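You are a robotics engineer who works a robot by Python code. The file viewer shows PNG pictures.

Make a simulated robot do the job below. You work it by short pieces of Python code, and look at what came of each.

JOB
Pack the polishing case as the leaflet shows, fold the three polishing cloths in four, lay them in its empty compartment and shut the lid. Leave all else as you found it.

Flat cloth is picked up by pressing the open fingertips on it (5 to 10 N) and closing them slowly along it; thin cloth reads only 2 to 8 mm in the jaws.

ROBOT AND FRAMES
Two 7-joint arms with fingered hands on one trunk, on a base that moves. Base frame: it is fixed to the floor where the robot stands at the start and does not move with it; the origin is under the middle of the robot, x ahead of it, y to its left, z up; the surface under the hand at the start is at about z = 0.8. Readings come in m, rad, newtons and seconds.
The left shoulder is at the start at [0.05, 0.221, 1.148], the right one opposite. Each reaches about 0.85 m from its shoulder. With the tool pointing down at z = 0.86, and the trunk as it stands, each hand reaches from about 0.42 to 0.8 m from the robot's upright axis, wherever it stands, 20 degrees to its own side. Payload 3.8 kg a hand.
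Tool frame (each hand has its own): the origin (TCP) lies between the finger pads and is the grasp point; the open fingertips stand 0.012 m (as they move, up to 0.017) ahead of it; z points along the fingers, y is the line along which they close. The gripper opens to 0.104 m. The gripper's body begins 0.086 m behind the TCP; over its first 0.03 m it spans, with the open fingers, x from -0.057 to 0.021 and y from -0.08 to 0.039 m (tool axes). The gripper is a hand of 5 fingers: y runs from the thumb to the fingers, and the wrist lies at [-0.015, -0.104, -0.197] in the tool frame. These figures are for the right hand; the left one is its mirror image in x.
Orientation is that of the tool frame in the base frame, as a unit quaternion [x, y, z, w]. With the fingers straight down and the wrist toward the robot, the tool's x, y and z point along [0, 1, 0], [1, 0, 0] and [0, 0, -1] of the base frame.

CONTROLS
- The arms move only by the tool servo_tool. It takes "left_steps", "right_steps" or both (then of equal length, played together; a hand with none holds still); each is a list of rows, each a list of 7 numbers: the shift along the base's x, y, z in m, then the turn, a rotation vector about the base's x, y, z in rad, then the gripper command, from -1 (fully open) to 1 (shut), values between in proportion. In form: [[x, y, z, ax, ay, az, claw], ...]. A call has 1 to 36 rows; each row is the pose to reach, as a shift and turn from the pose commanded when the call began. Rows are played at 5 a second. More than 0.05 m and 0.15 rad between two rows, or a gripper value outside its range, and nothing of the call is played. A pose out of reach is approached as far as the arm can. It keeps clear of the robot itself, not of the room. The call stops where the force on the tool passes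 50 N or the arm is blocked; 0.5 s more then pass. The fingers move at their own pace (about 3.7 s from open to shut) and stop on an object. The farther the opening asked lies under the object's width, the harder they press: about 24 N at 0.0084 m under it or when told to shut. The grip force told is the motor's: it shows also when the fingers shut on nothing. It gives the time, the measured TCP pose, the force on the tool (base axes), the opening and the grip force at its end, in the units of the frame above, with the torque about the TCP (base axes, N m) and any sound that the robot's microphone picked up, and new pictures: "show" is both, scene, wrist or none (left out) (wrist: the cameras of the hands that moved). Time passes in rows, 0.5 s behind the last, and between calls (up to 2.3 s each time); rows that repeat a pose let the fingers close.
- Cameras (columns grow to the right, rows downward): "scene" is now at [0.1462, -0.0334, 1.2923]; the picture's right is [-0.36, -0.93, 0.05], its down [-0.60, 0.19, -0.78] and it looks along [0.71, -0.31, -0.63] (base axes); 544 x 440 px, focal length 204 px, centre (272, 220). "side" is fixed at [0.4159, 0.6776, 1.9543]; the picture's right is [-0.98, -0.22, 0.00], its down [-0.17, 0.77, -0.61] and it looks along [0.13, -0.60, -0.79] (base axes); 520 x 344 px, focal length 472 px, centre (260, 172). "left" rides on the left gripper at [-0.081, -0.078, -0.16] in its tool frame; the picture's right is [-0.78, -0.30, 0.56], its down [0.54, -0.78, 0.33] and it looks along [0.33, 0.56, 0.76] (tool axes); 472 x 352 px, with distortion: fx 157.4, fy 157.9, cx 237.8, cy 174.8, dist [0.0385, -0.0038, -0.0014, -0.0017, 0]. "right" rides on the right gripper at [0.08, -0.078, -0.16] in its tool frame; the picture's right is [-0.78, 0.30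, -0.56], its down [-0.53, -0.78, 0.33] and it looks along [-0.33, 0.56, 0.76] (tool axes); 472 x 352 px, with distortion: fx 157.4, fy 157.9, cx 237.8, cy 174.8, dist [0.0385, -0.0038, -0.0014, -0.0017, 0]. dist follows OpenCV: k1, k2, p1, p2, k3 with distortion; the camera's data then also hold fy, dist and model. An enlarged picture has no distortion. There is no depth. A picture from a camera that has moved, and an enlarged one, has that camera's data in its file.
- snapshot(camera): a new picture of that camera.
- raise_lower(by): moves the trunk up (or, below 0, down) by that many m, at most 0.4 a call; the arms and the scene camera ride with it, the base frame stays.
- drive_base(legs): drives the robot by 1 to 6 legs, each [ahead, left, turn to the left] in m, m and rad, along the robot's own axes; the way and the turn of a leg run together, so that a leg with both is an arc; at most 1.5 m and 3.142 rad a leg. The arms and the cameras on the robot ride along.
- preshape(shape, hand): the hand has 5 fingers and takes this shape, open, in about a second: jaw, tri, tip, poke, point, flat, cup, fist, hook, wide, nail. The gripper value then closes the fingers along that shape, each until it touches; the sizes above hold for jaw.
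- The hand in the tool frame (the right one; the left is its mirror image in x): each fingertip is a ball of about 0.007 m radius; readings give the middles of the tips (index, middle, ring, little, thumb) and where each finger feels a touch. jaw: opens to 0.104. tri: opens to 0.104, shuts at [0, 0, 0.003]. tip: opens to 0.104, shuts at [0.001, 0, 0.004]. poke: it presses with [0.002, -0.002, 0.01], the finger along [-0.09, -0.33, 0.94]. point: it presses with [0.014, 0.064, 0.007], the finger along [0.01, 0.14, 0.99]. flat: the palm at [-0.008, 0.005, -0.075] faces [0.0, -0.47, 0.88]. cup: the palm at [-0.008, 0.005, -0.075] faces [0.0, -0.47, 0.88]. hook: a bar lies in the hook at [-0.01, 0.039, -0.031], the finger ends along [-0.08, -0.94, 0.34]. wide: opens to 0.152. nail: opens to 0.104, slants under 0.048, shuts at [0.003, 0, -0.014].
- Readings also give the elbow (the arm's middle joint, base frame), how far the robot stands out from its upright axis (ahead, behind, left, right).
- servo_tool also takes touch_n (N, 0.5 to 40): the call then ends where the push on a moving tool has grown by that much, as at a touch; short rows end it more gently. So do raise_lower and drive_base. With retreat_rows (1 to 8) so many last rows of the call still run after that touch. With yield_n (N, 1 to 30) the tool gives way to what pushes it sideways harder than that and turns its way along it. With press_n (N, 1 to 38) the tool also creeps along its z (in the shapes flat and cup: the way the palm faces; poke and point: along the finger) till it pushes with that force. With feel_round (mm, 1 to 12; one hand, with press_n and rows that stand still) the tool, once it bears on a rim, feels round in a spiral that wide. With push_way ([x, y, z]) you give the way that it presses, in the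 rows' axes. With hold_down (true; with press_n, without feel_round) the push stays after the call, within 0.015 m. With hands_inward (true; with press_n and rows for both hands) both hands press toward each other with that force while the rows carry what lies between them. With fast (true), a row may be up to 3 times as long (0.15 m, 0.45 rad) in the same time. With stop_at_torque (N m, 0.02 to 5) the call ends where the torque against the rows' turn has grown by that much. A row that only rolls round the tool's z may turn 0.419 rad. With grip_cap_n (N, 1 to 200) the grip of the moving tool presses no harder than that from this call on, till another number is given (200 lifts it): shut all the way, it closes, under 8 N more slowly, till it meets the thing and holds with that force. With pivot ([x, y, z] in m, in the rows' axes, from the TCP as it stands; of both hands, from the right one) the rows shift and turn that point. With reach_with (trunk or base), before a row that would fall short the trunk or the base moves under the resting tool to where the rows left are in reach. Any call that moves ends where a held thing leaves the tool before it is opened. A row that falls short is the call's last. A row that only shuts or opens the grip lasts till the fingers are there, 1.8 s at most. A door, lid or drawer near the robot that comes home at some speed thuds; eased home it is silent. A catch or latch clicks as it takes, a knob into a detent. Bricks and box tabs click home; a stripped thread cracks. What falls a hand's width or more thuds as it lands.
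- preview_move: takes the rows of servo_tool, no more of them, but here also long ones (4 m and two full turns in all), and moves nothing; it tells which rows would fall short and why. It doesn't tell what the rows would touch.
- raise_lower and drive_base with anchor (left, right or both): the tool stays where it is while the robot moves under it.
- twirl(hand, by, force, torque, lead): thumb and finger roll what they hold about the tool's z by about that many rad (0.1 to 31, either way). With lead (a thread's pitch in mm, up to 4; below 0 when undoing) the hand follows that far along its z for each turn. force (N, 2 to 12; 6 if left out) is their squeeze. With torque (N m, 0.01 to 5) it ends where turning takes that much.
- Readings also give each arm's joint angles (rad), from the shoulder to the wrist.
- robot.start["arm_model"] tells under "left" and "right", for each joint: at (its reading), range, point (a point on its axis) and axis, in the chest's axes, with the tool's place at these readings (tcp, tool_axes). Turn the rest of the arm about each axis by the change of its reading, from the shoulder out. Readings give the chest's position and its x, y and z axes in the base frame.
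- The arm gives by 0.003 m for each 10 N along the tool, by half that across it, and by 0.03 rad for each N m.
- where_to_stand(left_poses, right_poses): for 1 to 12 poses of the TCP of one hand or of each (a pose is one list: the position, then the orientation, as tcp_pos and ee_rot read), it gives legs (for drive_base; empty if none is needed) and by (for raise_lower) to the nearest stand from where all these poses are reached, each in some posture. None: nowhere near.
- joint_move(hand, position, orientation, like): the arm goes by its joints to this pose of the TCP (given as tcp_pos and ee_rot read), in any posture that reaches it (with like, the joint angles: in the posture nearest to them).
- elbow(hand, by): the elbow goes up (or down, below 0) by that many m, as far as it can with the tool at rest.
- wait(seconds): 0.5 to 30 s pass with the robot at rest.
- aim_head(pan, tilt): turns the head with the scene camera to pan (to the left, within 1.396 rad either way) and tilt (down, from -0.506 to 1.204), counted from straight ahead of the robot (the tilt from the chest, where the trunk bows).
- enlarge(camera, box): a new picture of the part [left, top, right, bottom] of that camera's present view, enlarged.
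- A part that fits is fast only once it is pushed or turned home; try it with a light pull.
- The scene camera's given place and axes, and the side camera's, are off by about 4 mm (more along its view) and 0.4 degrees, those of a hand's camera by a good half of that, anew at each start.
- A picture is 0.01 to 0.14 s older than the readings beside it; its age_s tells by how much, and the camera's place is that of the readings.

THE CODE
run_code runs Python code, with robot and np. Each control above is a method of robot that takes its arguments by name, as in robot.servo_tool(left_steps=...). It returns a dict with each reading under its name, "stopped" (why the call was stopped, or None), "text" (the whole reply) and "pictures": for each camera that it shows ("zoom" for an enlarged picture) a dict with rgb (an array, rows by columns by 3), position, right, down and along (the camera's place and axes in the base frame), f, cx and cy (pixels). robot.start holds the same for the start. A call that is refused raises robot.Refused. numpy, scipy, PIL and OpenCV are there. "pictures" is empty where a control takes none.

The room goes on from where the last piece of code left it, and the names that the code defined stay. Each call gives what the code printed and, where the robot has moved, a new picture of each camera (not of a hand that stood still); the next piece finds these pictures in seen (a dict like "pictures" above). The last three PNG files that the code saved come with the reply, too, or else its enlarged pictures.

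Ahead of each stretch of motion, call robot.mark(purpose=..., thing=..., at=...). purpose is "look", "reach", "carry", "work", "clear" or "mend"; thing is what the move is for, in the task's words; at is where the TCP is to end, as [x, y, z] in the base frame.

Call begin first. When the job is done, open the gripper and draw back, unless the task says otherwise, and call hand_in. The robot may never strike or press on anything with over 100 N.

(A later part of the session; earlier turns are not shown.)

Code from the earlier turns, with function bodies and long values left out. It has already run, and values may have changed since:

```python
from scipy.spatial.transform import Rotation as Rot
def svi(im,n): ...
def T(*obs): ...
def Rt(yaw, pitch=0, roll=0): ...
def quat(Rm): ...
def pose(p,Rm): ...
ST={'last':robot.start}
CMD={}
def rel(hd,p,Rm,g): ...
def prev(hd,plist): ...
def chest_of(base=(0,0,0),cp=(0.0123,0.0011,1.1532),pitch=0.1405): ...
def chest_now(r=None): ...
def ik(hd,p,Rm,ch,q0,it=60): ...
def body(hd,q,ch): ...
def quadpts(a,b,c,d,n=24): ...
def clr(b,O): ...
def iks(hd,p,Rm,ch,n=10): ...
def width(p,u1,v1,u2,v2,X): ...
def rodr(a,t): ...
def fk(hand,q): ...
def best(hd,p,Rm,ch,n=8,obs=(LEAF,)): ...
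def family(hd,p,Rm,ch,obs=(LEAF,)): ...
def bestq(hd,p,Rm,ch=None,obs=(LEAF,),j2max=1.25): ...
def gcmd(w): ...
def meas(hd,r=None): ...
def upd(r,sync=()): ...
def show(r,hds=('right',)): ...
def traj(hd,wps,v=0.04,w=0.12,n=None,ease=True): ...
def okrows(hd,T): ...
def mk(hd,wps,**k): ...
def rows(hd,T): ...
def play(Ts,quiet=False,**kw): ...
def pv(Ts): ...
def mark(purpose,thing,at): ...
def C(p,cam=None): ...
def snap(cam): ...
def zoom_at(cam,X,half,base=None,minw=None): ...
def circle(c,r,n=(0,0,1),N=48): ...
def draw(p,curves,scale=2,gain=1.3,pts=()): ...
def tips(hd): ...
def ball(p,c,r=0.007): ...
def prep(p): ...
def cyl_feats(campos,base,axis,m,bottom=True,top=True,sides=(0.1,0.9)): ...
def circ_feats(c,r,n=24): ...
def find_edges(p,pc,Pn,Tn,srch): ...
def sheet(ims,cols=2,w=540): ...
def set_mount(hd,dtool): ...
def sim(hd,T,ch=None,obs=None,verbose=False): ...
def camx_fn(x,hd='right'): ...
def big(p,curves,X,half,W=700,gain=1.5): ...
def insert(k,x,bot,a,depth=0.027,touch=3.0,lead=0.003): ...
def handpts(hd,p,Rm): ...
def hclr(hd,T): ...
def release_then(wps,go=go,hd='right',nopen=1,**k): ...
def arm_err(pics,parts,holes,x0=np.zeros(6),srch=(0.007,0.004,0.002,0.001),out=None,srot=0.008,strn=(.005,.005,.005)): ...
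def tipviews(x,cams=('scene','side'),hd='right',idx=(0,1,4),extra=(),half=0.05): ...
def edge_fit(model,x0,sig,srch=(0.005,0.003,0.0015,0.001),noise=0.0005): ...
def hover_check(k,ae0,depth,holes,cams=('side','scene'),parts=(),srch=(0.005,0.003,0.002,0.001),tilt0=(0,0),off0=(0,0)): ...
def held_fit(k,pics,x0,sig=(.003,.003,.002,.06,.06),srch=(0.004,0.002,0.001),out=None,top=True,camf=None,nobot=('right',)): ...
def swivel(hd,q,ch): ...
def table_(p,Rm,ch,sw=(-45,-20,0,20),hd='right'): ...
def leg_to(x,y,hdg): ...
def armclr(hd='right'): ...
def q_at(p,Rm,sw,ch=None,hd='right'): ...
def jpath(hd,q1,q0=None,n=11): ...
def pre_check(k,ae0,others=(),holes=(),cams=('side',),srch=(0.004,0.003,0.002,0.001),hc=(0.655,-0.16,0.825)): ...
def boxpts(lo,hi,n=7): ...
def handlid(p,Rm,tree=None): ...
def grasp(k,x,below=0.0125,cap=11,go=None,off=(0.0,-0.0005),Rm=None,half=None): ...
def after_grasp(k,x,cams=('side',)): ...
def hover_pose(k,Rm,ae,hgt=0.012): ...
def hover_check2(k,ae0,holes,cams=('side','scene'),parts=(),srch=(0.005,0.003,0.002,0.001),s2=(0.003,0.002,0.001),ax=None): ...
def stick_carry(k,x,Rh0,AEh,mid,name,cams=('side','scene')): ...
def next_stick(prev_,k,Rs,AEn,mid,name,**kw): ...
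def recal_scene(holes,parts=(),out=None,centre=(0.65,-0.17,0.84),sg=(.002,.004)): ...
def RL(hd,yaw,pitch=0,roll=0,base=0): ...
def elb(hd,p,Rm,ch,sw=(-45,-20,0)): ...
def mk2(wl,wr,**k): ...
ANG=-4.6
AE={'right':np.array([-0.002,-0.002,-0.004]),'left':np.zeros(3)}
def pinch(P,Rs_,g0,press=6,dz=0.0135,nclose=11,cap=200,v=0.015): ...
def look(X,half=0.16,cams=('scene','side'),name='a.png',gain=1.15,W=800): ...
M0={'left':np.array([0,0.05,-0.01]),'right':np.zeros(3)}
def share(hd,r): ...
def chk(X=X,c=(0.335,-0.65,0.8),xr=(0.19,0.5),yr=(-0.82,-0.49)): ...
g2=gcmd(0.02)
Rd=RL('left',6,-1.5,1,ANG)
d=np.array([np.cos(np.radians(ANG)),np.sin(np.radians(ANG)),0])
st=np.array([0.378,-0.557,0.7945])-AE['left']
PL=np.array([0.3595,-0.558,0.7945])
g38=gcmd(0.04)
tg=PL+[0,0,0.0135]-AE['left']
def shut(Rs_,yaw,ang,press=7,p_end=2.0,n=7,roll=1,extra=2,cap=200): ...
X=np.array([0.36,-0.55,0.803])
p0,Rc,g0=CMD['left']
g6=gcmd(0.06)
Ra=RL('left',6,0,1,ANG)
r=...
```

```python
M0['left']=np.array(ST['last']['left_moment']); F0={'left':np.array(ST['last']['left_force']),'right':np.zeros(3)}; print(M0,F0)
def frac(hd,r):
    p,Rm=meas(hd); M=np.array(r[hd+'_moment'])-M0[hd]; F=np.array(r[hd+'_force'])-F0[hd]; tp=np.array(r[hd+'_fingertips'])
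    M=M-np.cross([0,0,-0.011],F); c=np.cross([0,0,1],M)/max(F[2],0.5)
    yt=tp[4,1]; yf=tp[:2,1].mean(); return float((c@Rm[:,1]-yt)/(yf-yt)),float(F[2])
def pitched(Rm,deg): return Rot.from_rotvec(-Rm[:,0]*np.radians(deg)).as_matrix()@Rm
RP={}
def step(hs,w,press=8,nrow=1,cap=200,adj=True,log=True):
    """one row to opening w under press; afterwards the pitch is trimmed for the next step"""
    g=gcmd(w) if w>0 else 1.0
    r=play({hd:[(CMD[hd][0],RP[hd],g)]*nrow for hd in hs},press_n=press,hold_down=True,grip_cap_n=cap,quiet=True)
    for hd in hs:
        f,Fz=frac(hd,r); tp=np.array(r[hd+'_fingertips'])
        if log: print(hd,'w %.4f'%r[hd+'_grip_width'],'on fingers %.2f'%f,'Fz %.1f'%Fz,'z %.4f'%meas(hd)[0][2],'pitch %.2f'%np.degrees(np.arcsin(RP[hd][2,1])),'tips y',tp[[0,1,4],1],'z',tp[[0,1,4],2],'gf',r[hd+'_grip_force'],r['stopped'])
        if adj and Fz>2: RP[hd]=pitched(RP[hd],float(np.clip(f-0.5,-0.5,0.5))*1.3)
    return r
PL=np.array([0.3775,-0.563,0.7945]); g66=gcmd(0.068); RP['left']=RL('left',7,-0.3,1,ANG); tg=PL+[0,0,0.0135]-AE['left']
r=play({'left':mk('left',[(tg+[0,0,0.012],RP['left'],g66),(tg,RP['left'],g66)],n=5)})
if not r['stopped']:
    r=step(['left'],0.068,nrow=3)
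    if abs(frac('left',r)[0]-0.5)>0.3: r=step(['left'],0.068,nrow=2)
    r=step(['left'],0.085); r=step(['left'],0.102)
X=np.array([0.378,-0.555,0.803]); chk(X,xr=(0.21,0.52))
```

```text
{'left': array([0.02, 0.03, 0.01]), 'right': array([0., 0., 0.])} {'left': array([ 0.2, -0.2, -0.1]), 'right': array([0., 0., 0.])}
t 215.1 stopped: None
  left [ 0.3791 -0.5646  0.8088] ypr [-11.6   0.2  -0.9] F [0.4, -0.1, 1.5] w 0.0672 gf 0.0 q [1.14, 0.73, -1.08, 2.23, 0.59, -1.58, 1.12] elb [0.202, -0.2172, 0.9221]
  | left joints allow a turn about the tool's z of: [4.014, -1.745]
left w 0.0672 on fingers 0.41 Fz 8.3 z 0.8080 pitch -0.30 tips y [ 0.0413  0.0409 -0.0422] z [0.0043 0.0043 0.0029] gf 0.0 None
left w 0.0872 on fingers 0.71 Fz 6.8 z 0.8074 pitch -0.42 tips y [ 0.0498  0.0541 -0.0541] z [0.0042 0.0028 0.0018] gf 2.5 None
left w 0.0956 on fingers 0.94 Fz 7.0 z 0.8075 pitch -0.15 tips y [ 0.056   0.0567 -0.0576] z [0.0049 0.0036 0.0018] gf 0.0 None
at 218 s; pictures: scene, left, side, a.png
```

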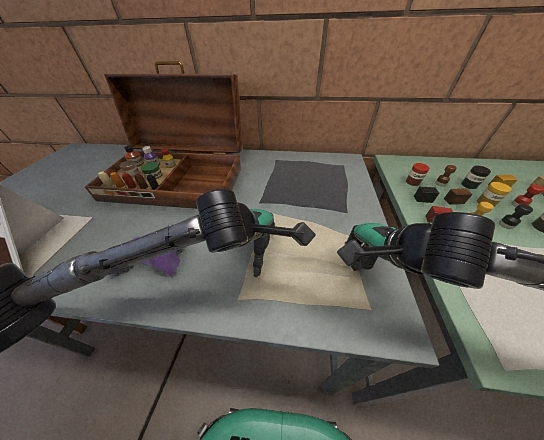

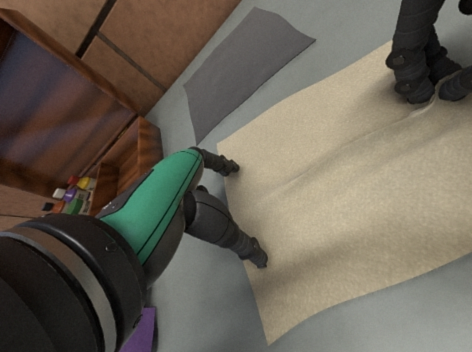

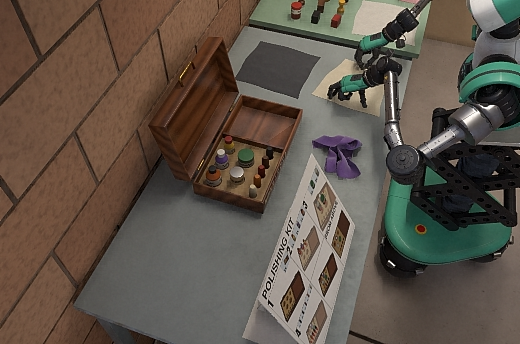

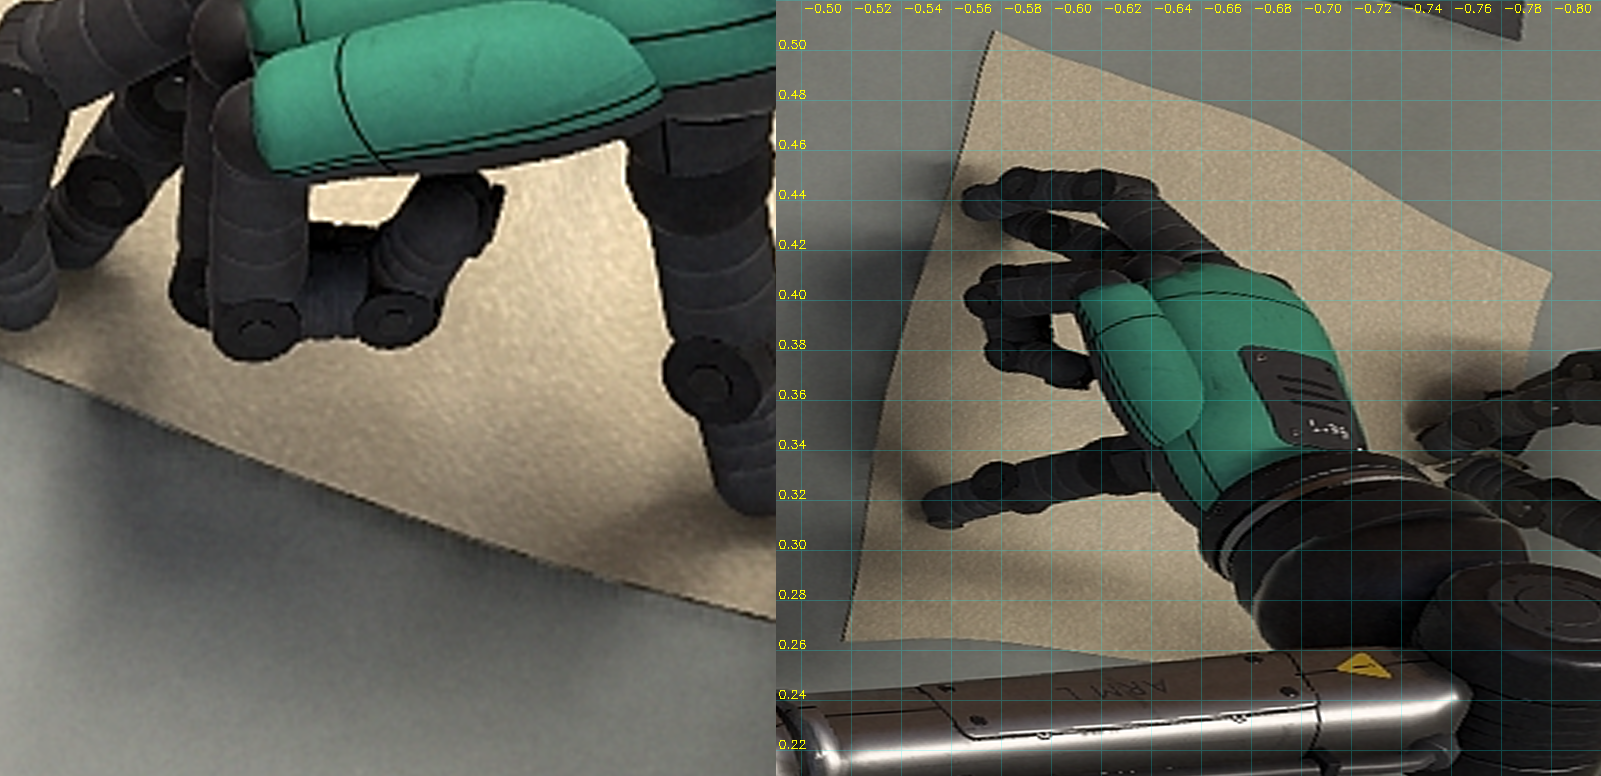

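```python
import inspect
print(ST['last']['text'][:3000])
chk(np.array([0.38,-0.60,0.8]),xr=(0.21,0.55))
```

```text
time_s: 217.5
left_tcp_pos: [0.3786, -0.5652, 0.8075]
left_ee_rot: [0.775, 0.632, -0.007, 0.005]
left_force: [-1.2, 0.1, 6.9]
left_still pressing with: 8
left_moment: [-0.01, -0.3, 0.03]
left_grip_width: 0.0956
left_grip_force: 0.0
left_shape: tri
left_fingertips: [[-0.0071, 0.056, 0.0049], [0.0092, 0.0567, 0.0036], [0.0253, -0.0066, -0.0568], [0.0356, -0.0076, -0.0617], [0.0005, -0.0576, 0.0018]]
left_joint angles: [1.14, 0.726, -1.079, 2.227, 0.581, -1.58, 1.117]
left_elbow: [0.2019, -0.2183, 0.9211]
right_tcp_pos: [0.3375, -0.7574, 0.8102]
right_ee_rot: [0.685, 0.728, 0.008, -0.004]
right_force: [0.5, 0.1, 3.4]
right_moment: [-0.05, -0.02, -0.04]
right_grip_width: 0.0035
right_grip_force: 24.0
right_shape: tri
right_fingertips: [[0.0094, 0.0087, 0.0034], [-0.0088, 0.0068, 0.0025], [-0.025, -0.0034, -0.0667], [-0.0371, -0.0052, -0.0694], [0.0018, -0.0042, 0.0007]]
right_joint angles: [1.447, 1.105, -1.384, 2.391, 0.756, -1.307, 1.203]
right_elbow: [0.083, -1.0753, 1.0069]
left joints allow a turn about the tool's z of: [4.014, -1.745]
trunk travel left (down, up): [-0.147, 0.309]
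robot x, y, heading: [-0.1069, -0.587, -0.084]
stands out: [0.56, 0.39, 0.46, 0.53]
chest position: [-0.0635, -0.5914, 1.0687]
chest axes: [[0.9656, -0.0844, -0.2461], [0.0871, 0.9962, 0.0], [0.2451, -0.0215, 0.9693]]
head pan, tilt: [0.099, 0.548]
at 218 s; pictures: a.png
```

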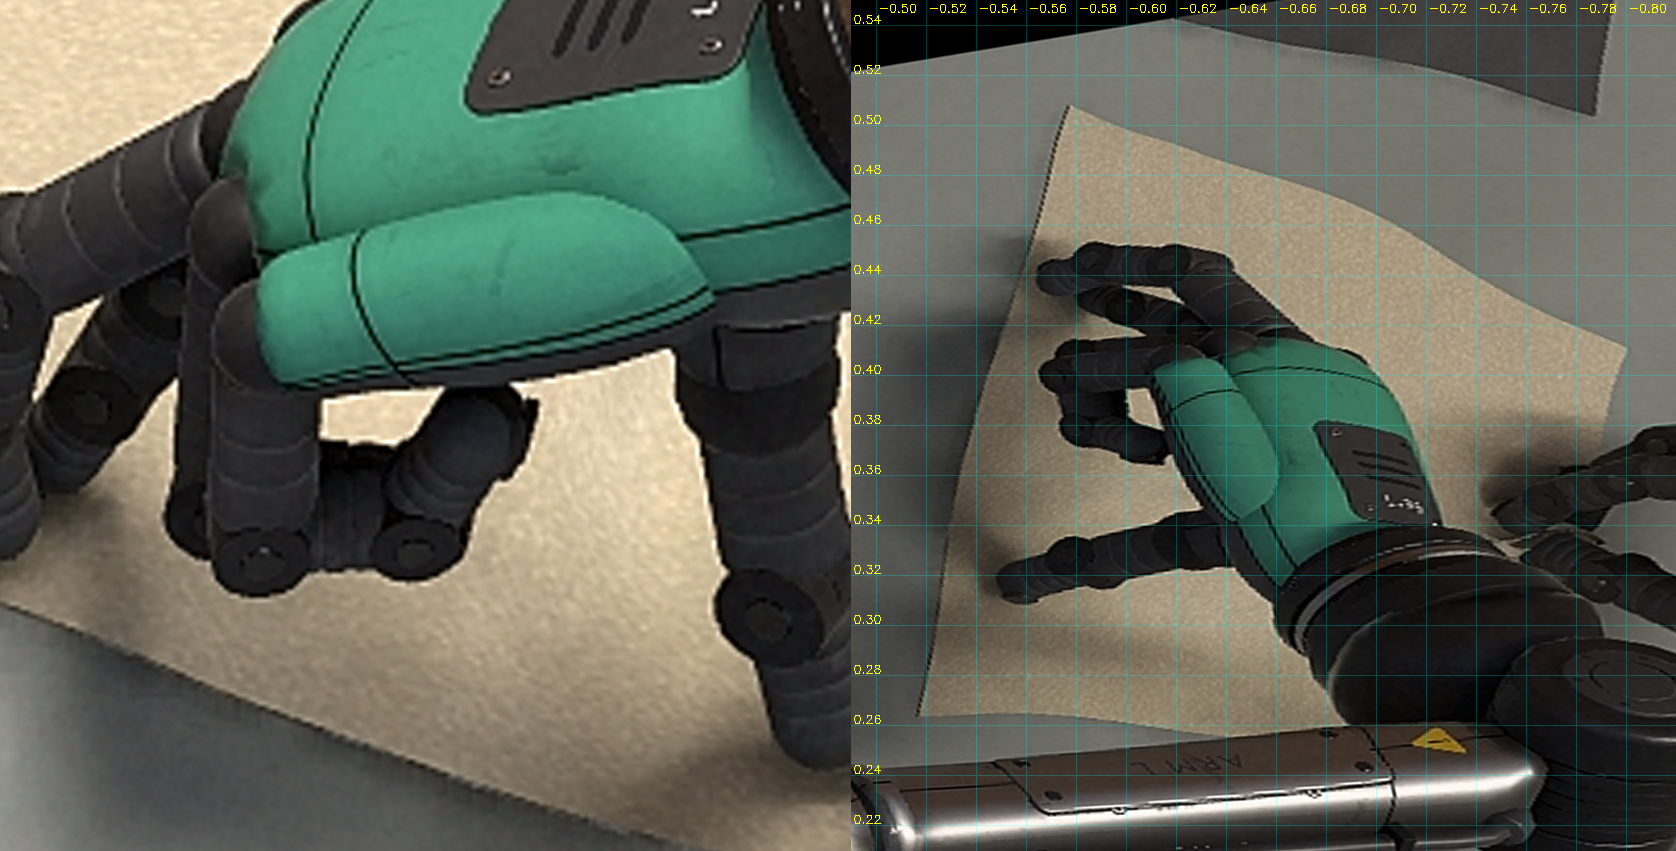

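```python
mark('reach','cream polishing cloth',(0.379,-0.565,0.807))
for w in (0.08,0.066):
    r=step(['left'],w)
    if r['stopped']: break
chk(np.array([0.38,-0.565,0.8]),xr=(0.21,0.55))
```

```text
left w 0.0840 on fingers 0.52 Fz 10.6 z 0.8071 pitch 0.42 tips y [ 0.0486  0.0511 -0.0519] z [0.0035 0.0035 0.0032] gf 14.4 None
left w 0.0432 on fingers 0.57 Fz 5.5 z 0.8078 pitch 0.45 tips y [ 0.0299  0.0303 -0.0238] z [0.0038 0.0032 0.0025] gf 2.4 None
at 220 s; pictures: scene, left, side, a.png
```

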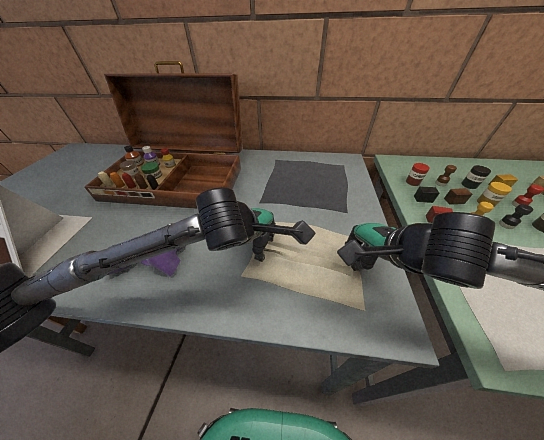

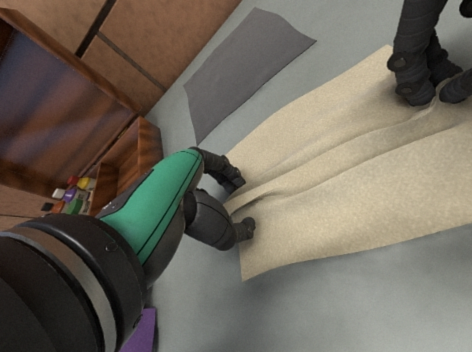

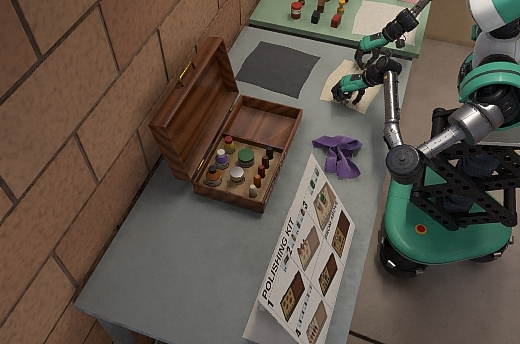

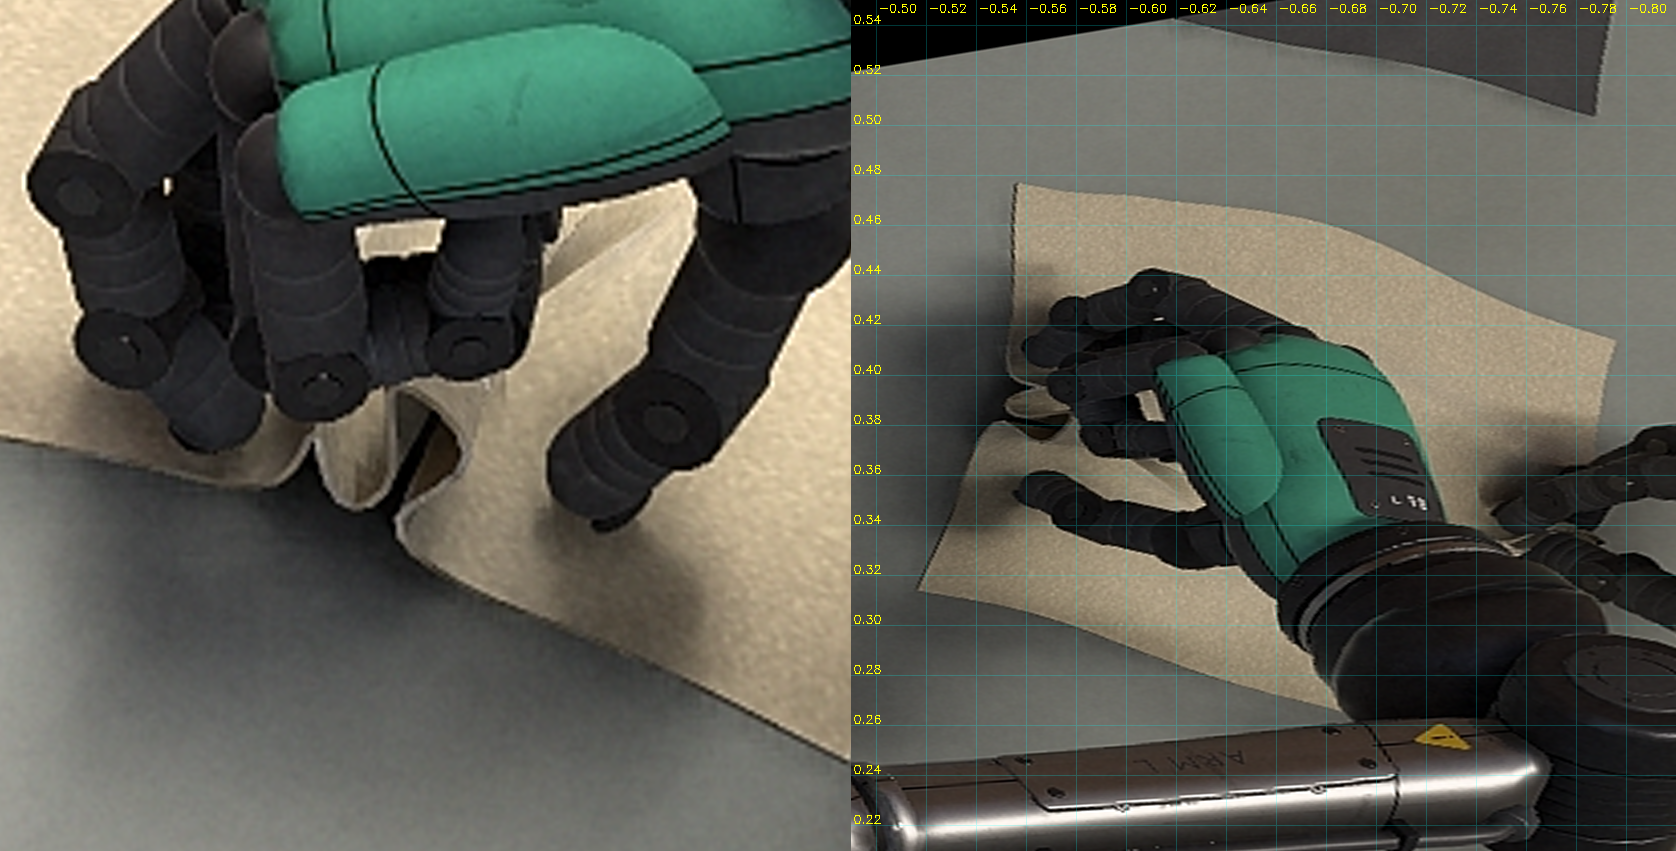

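```python
mark('mend','cream polishing cloth',(0.379,-0.565,0.807))
r=step(['left'],0.075)
r=step(['left'],0.104)
chk(np.array([0.38,-0.565,0.8]),xr=(0.21,0.55))
```

```text
left w 0.0729 on fingers 0.13 Fz 8.1 z 0.8086 pitch 0.54 tips y [ 0.0441  0.0445 -0.0419] z [0.0044 0.0042 0.0031] gf 0.0 None
left w 0.1013 on fingers 0.67 Fz 6.7 z 0.8070 pitch 0.05 tips y [ 0.0573  0.0583 -0.0582] z [0.0034 0.0038 0.0022] gf 0.0 None
at 222 s; pictures: scene, left, side, a.png
```

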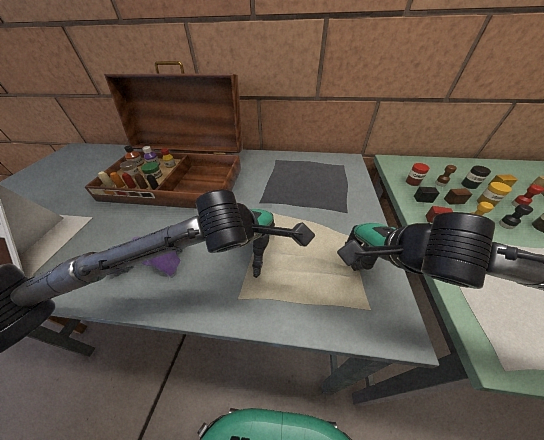

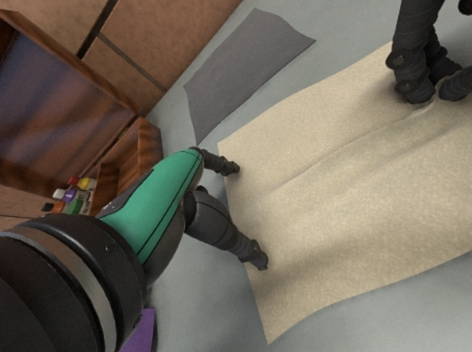

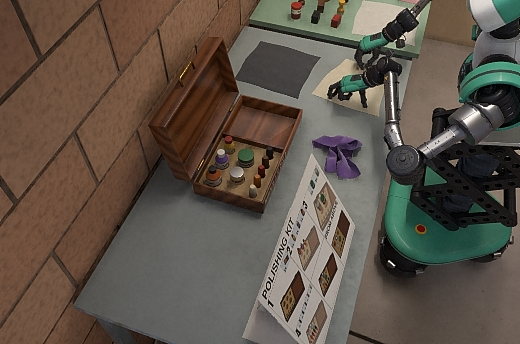

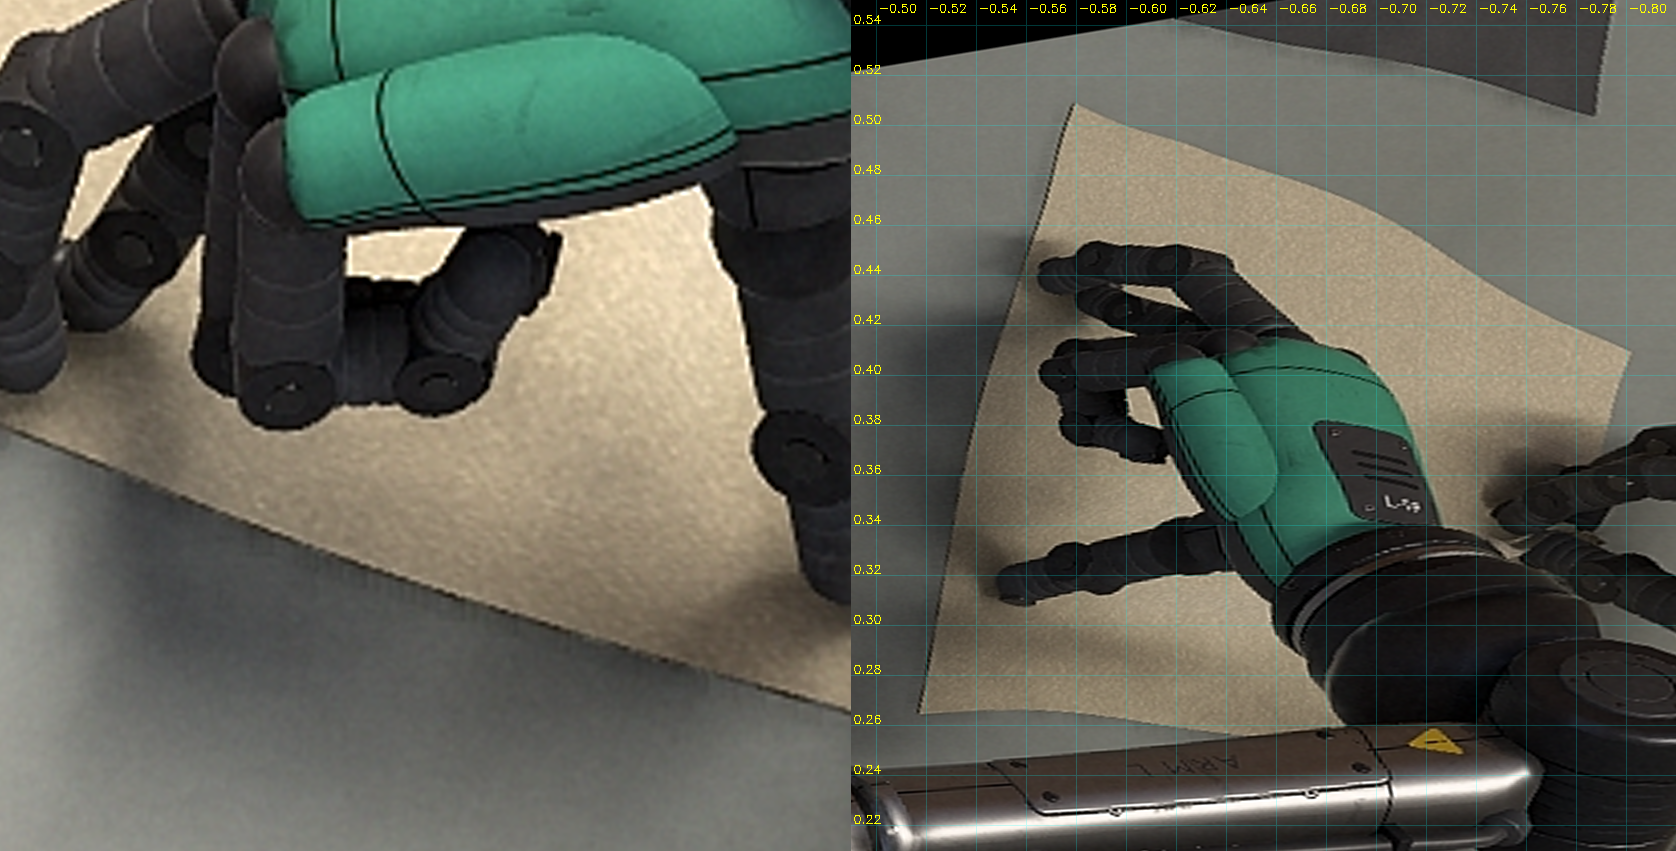

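```python
mark('reach','cream polishing cloth',(0.385,-0.569,0.808))
RP['left']=Rt(-13,0.1,0)
p=CMD['left'][0]; g=gcmd(0.046)
T=[(p+[0,0,0.007],CMD['left'][1],CMD['left'][2])]+[(np.array([0.379+0.006*k/5,-0.565-0.004*k/5,0.816]),RP['left'],g) for k in range(1,6)]+[(np.array([0.385,-0.569,0.8105]),RP['left'],g)]
r=play({'left':T},quiet=True); print(r['stopped'],r['left_force'],r['left_moment'],r['left_grip_width'])
r=step(['left'],0.046,nrow=3)
chk(np.array([0.38,-0.565,0.8]),xr=(0.21,0.55))
```

```text
None [0.6, -0.4, 2.6] [0.03, 0.02, 0.01] 0.0319
left w 0.0251 on fingers 0.25 Fz 8.7 z 0.8076 pitch 0.10 tips y [ 0.0169  0.0168 -0.0193] z [0.0028 0.0033 0.0027] gf 0.2 None
at 225 s; pictures: scene, left, side, a.png
```

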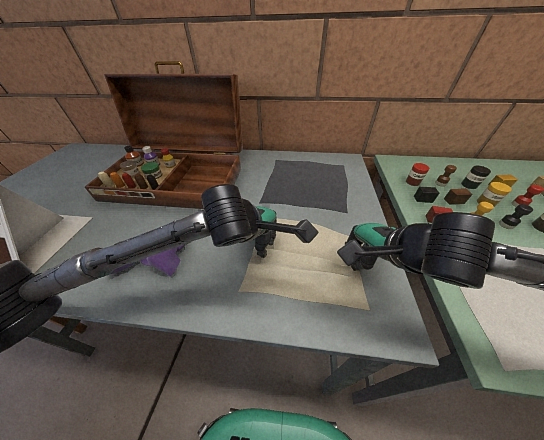

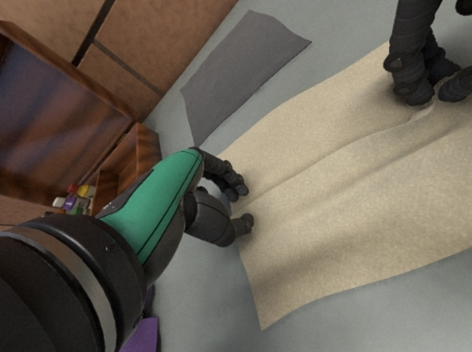

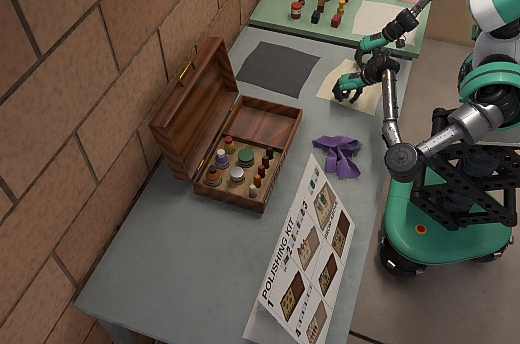

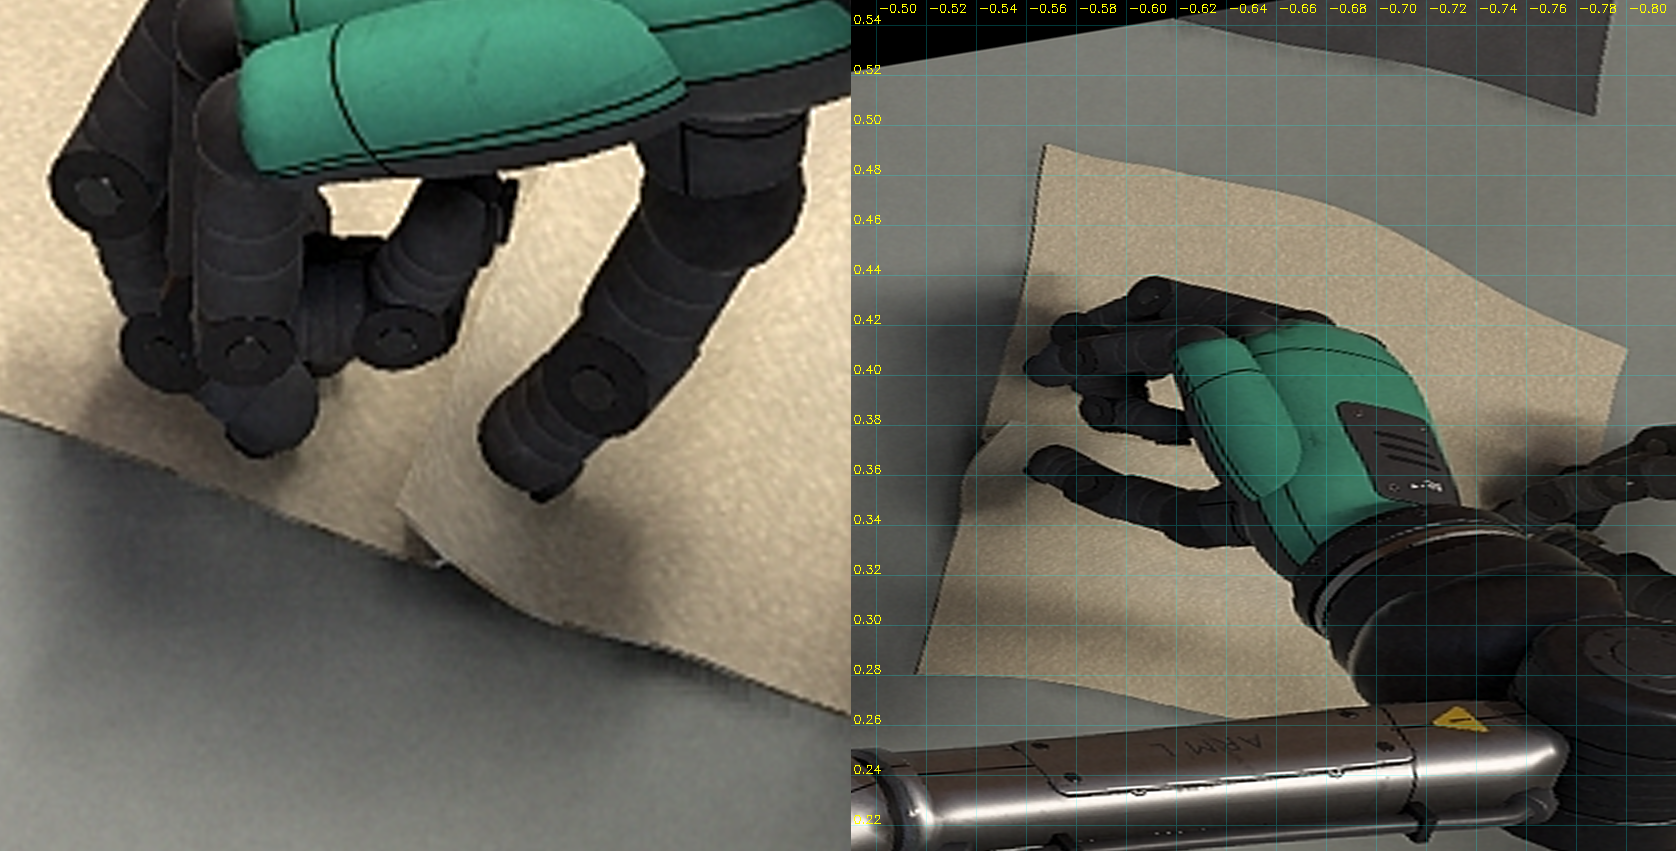

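```python
X=np.array([0.382,-0.56,0.8])
a=big(zoom_at('left',X,0.05),[],X,0.05,800,1.4); b=big(zoom_at('scene',X,0.05),[],X,0.05,800,1.4)
X2=np.array([0.378,-0.548,0.798]); c=big(zoom_at('side',X2,0.03),[],X2,0.025,800,1.6)
svi(np.hstack([a,b,c]),'a.png')
print(ST['last']['text'][:900])
```

```text
time_s: 224.9
left_tcp_pos: [0.385, -0.5693, 0.8076]
left_ee_rot: [0.783, 0.622, 0.0, 0.0]
left_force: [0.8, -0.9, 8.6]
left_mean force: [1.13, 0.01, 7.42]
left_still pressing with: 8
left_moment: [0.04, 0.11, 0.0]
left_grip_width: 0.0251
left_grip_force: 0.2
left_shape: tri
left_fingertips: [[-0.0075, 0.0169, 0.0028], [0.0093, 0.0168, 0.0033], [0.0244, -0.0076, -0.057], [0.0372, -0.0081, -0.0632], [0.0004, -0.0193, 0.0027]]
left_joint angles: [1.15, 0.703, -1.082, 2.199, 0.583, -1.576, 1.079]
left_elbow: [0.206, -0.2231, 0.9211]
right_tcp_pos: [0.3376, -0.7574, 0.8102]
right_ee_rot: [0.685, 0.728, 0.009, -0.004]
right_force: [-0.1, 0.4, 3.7]
right_mean force: [-0.31, 0.23, 3.64]
right_moment: [-0.02, -0.04, -0.03]
right_grip_width: 0.0035
right_grip_force: 24.3
right_shape: tri
right_fingertips: [[0.0104, 0.0078, 0.0032], [-0.0088, 0.0068, 0.0025], [-0.025, -0.0034, -0.0667], [-0.0371,
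at 225 s; pictures: none, as the robot has not moved
```

```python
import os
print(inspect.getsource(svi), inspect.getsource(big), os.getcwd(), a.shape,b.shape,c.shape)
svi(np.hstack([a,c]),'b.png'); svi(b,'c.png')
```

```text
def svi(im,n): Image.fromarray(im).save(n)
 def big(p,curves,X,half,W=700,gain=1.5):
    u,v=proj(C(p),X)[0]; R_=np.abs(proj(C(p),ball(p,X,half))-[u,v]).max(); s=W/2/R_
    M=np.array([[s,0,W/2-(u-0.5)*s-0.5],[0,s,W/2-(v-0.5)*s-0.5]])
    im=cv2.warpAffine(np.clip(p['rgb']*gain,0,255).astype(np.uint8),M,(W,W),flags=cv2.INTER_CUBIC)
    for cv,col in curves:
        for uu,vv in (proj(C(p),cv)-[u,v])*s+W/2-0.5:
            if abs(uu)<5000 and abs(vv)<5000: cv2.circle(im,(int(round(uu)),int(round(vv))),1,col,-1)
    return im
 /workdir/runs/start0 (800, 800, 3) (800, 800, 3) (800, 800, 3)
at 225 s; pictures: b.png, c.png
```

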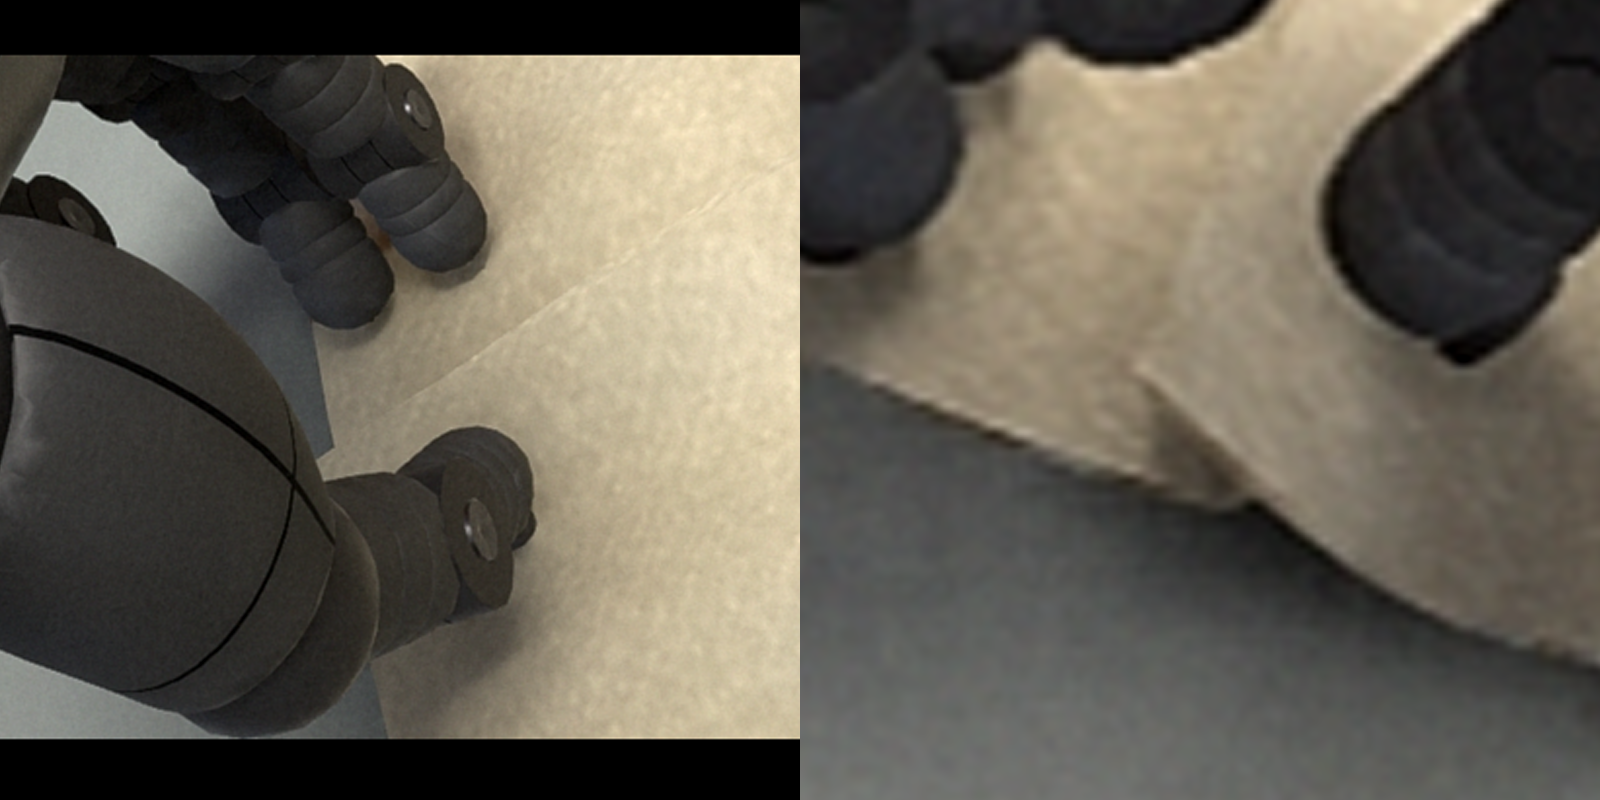

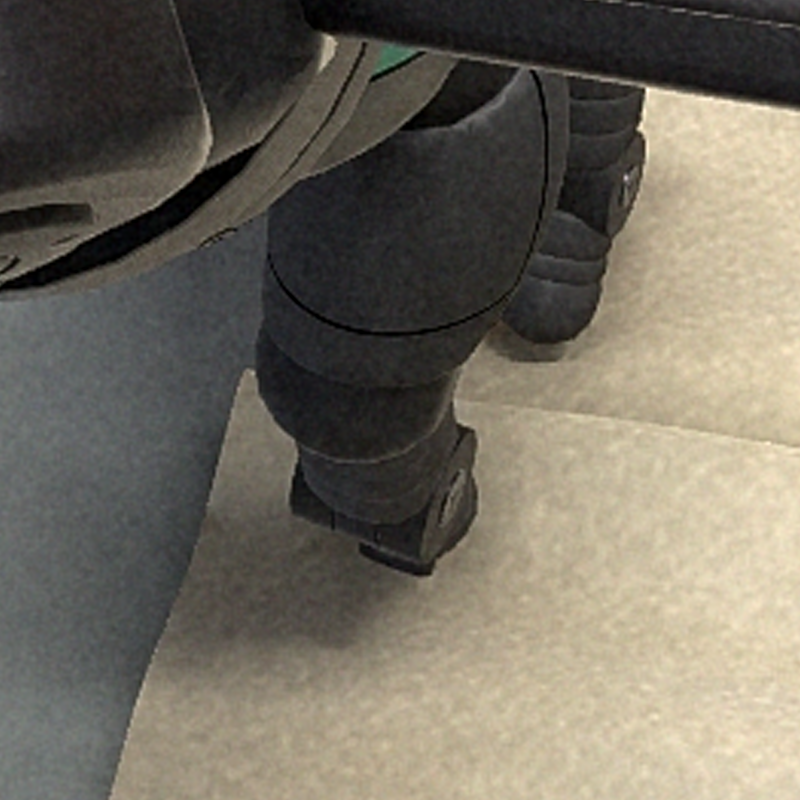

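```python
r=step(['left'],0.012,nrow=2)
r=step(['left'],0,nrow=2)
def tipd(hd):
    t=np.array(ST['last'][hd+'_fingertips']); return np.linalg.norm(t[:2]-t[4],axis=1)
print(tipd('left'),tipd('right'))
chk(np.array([0.385,-0.56,0.8]),xr=(0.21,0.55))
X=np.array([0.385,-0.565,0.802]); svi(np.hstack([big(zoom_at('left',X,0.05),[],X,0.05,800,1.4),big(zoom_at('scene',X,0.05),[],X,0.05,800,1.4)]),'b.png')
```

```text
left w 0.0122 on fingers 0.33 Fz 8.0 z 0.8071 pitch -0.23 tips y [ 0.0089  0.0089 -0.0064] z [ 0.0016  0.0006 -0.0001] gf 12.7 None
left w 0.0041 on fingers 1.13 Fz 8.0 z 0.8081 pitch -0.45 tips y [ 0.0058  0.0049 -0.0093] z [0.0031 0.002  0.0027] gf 23.8 None
[0.0163 0.0192] [0.015  0.0154]
at 227 s; pictures: scene, left, side, a.png, b.png
```

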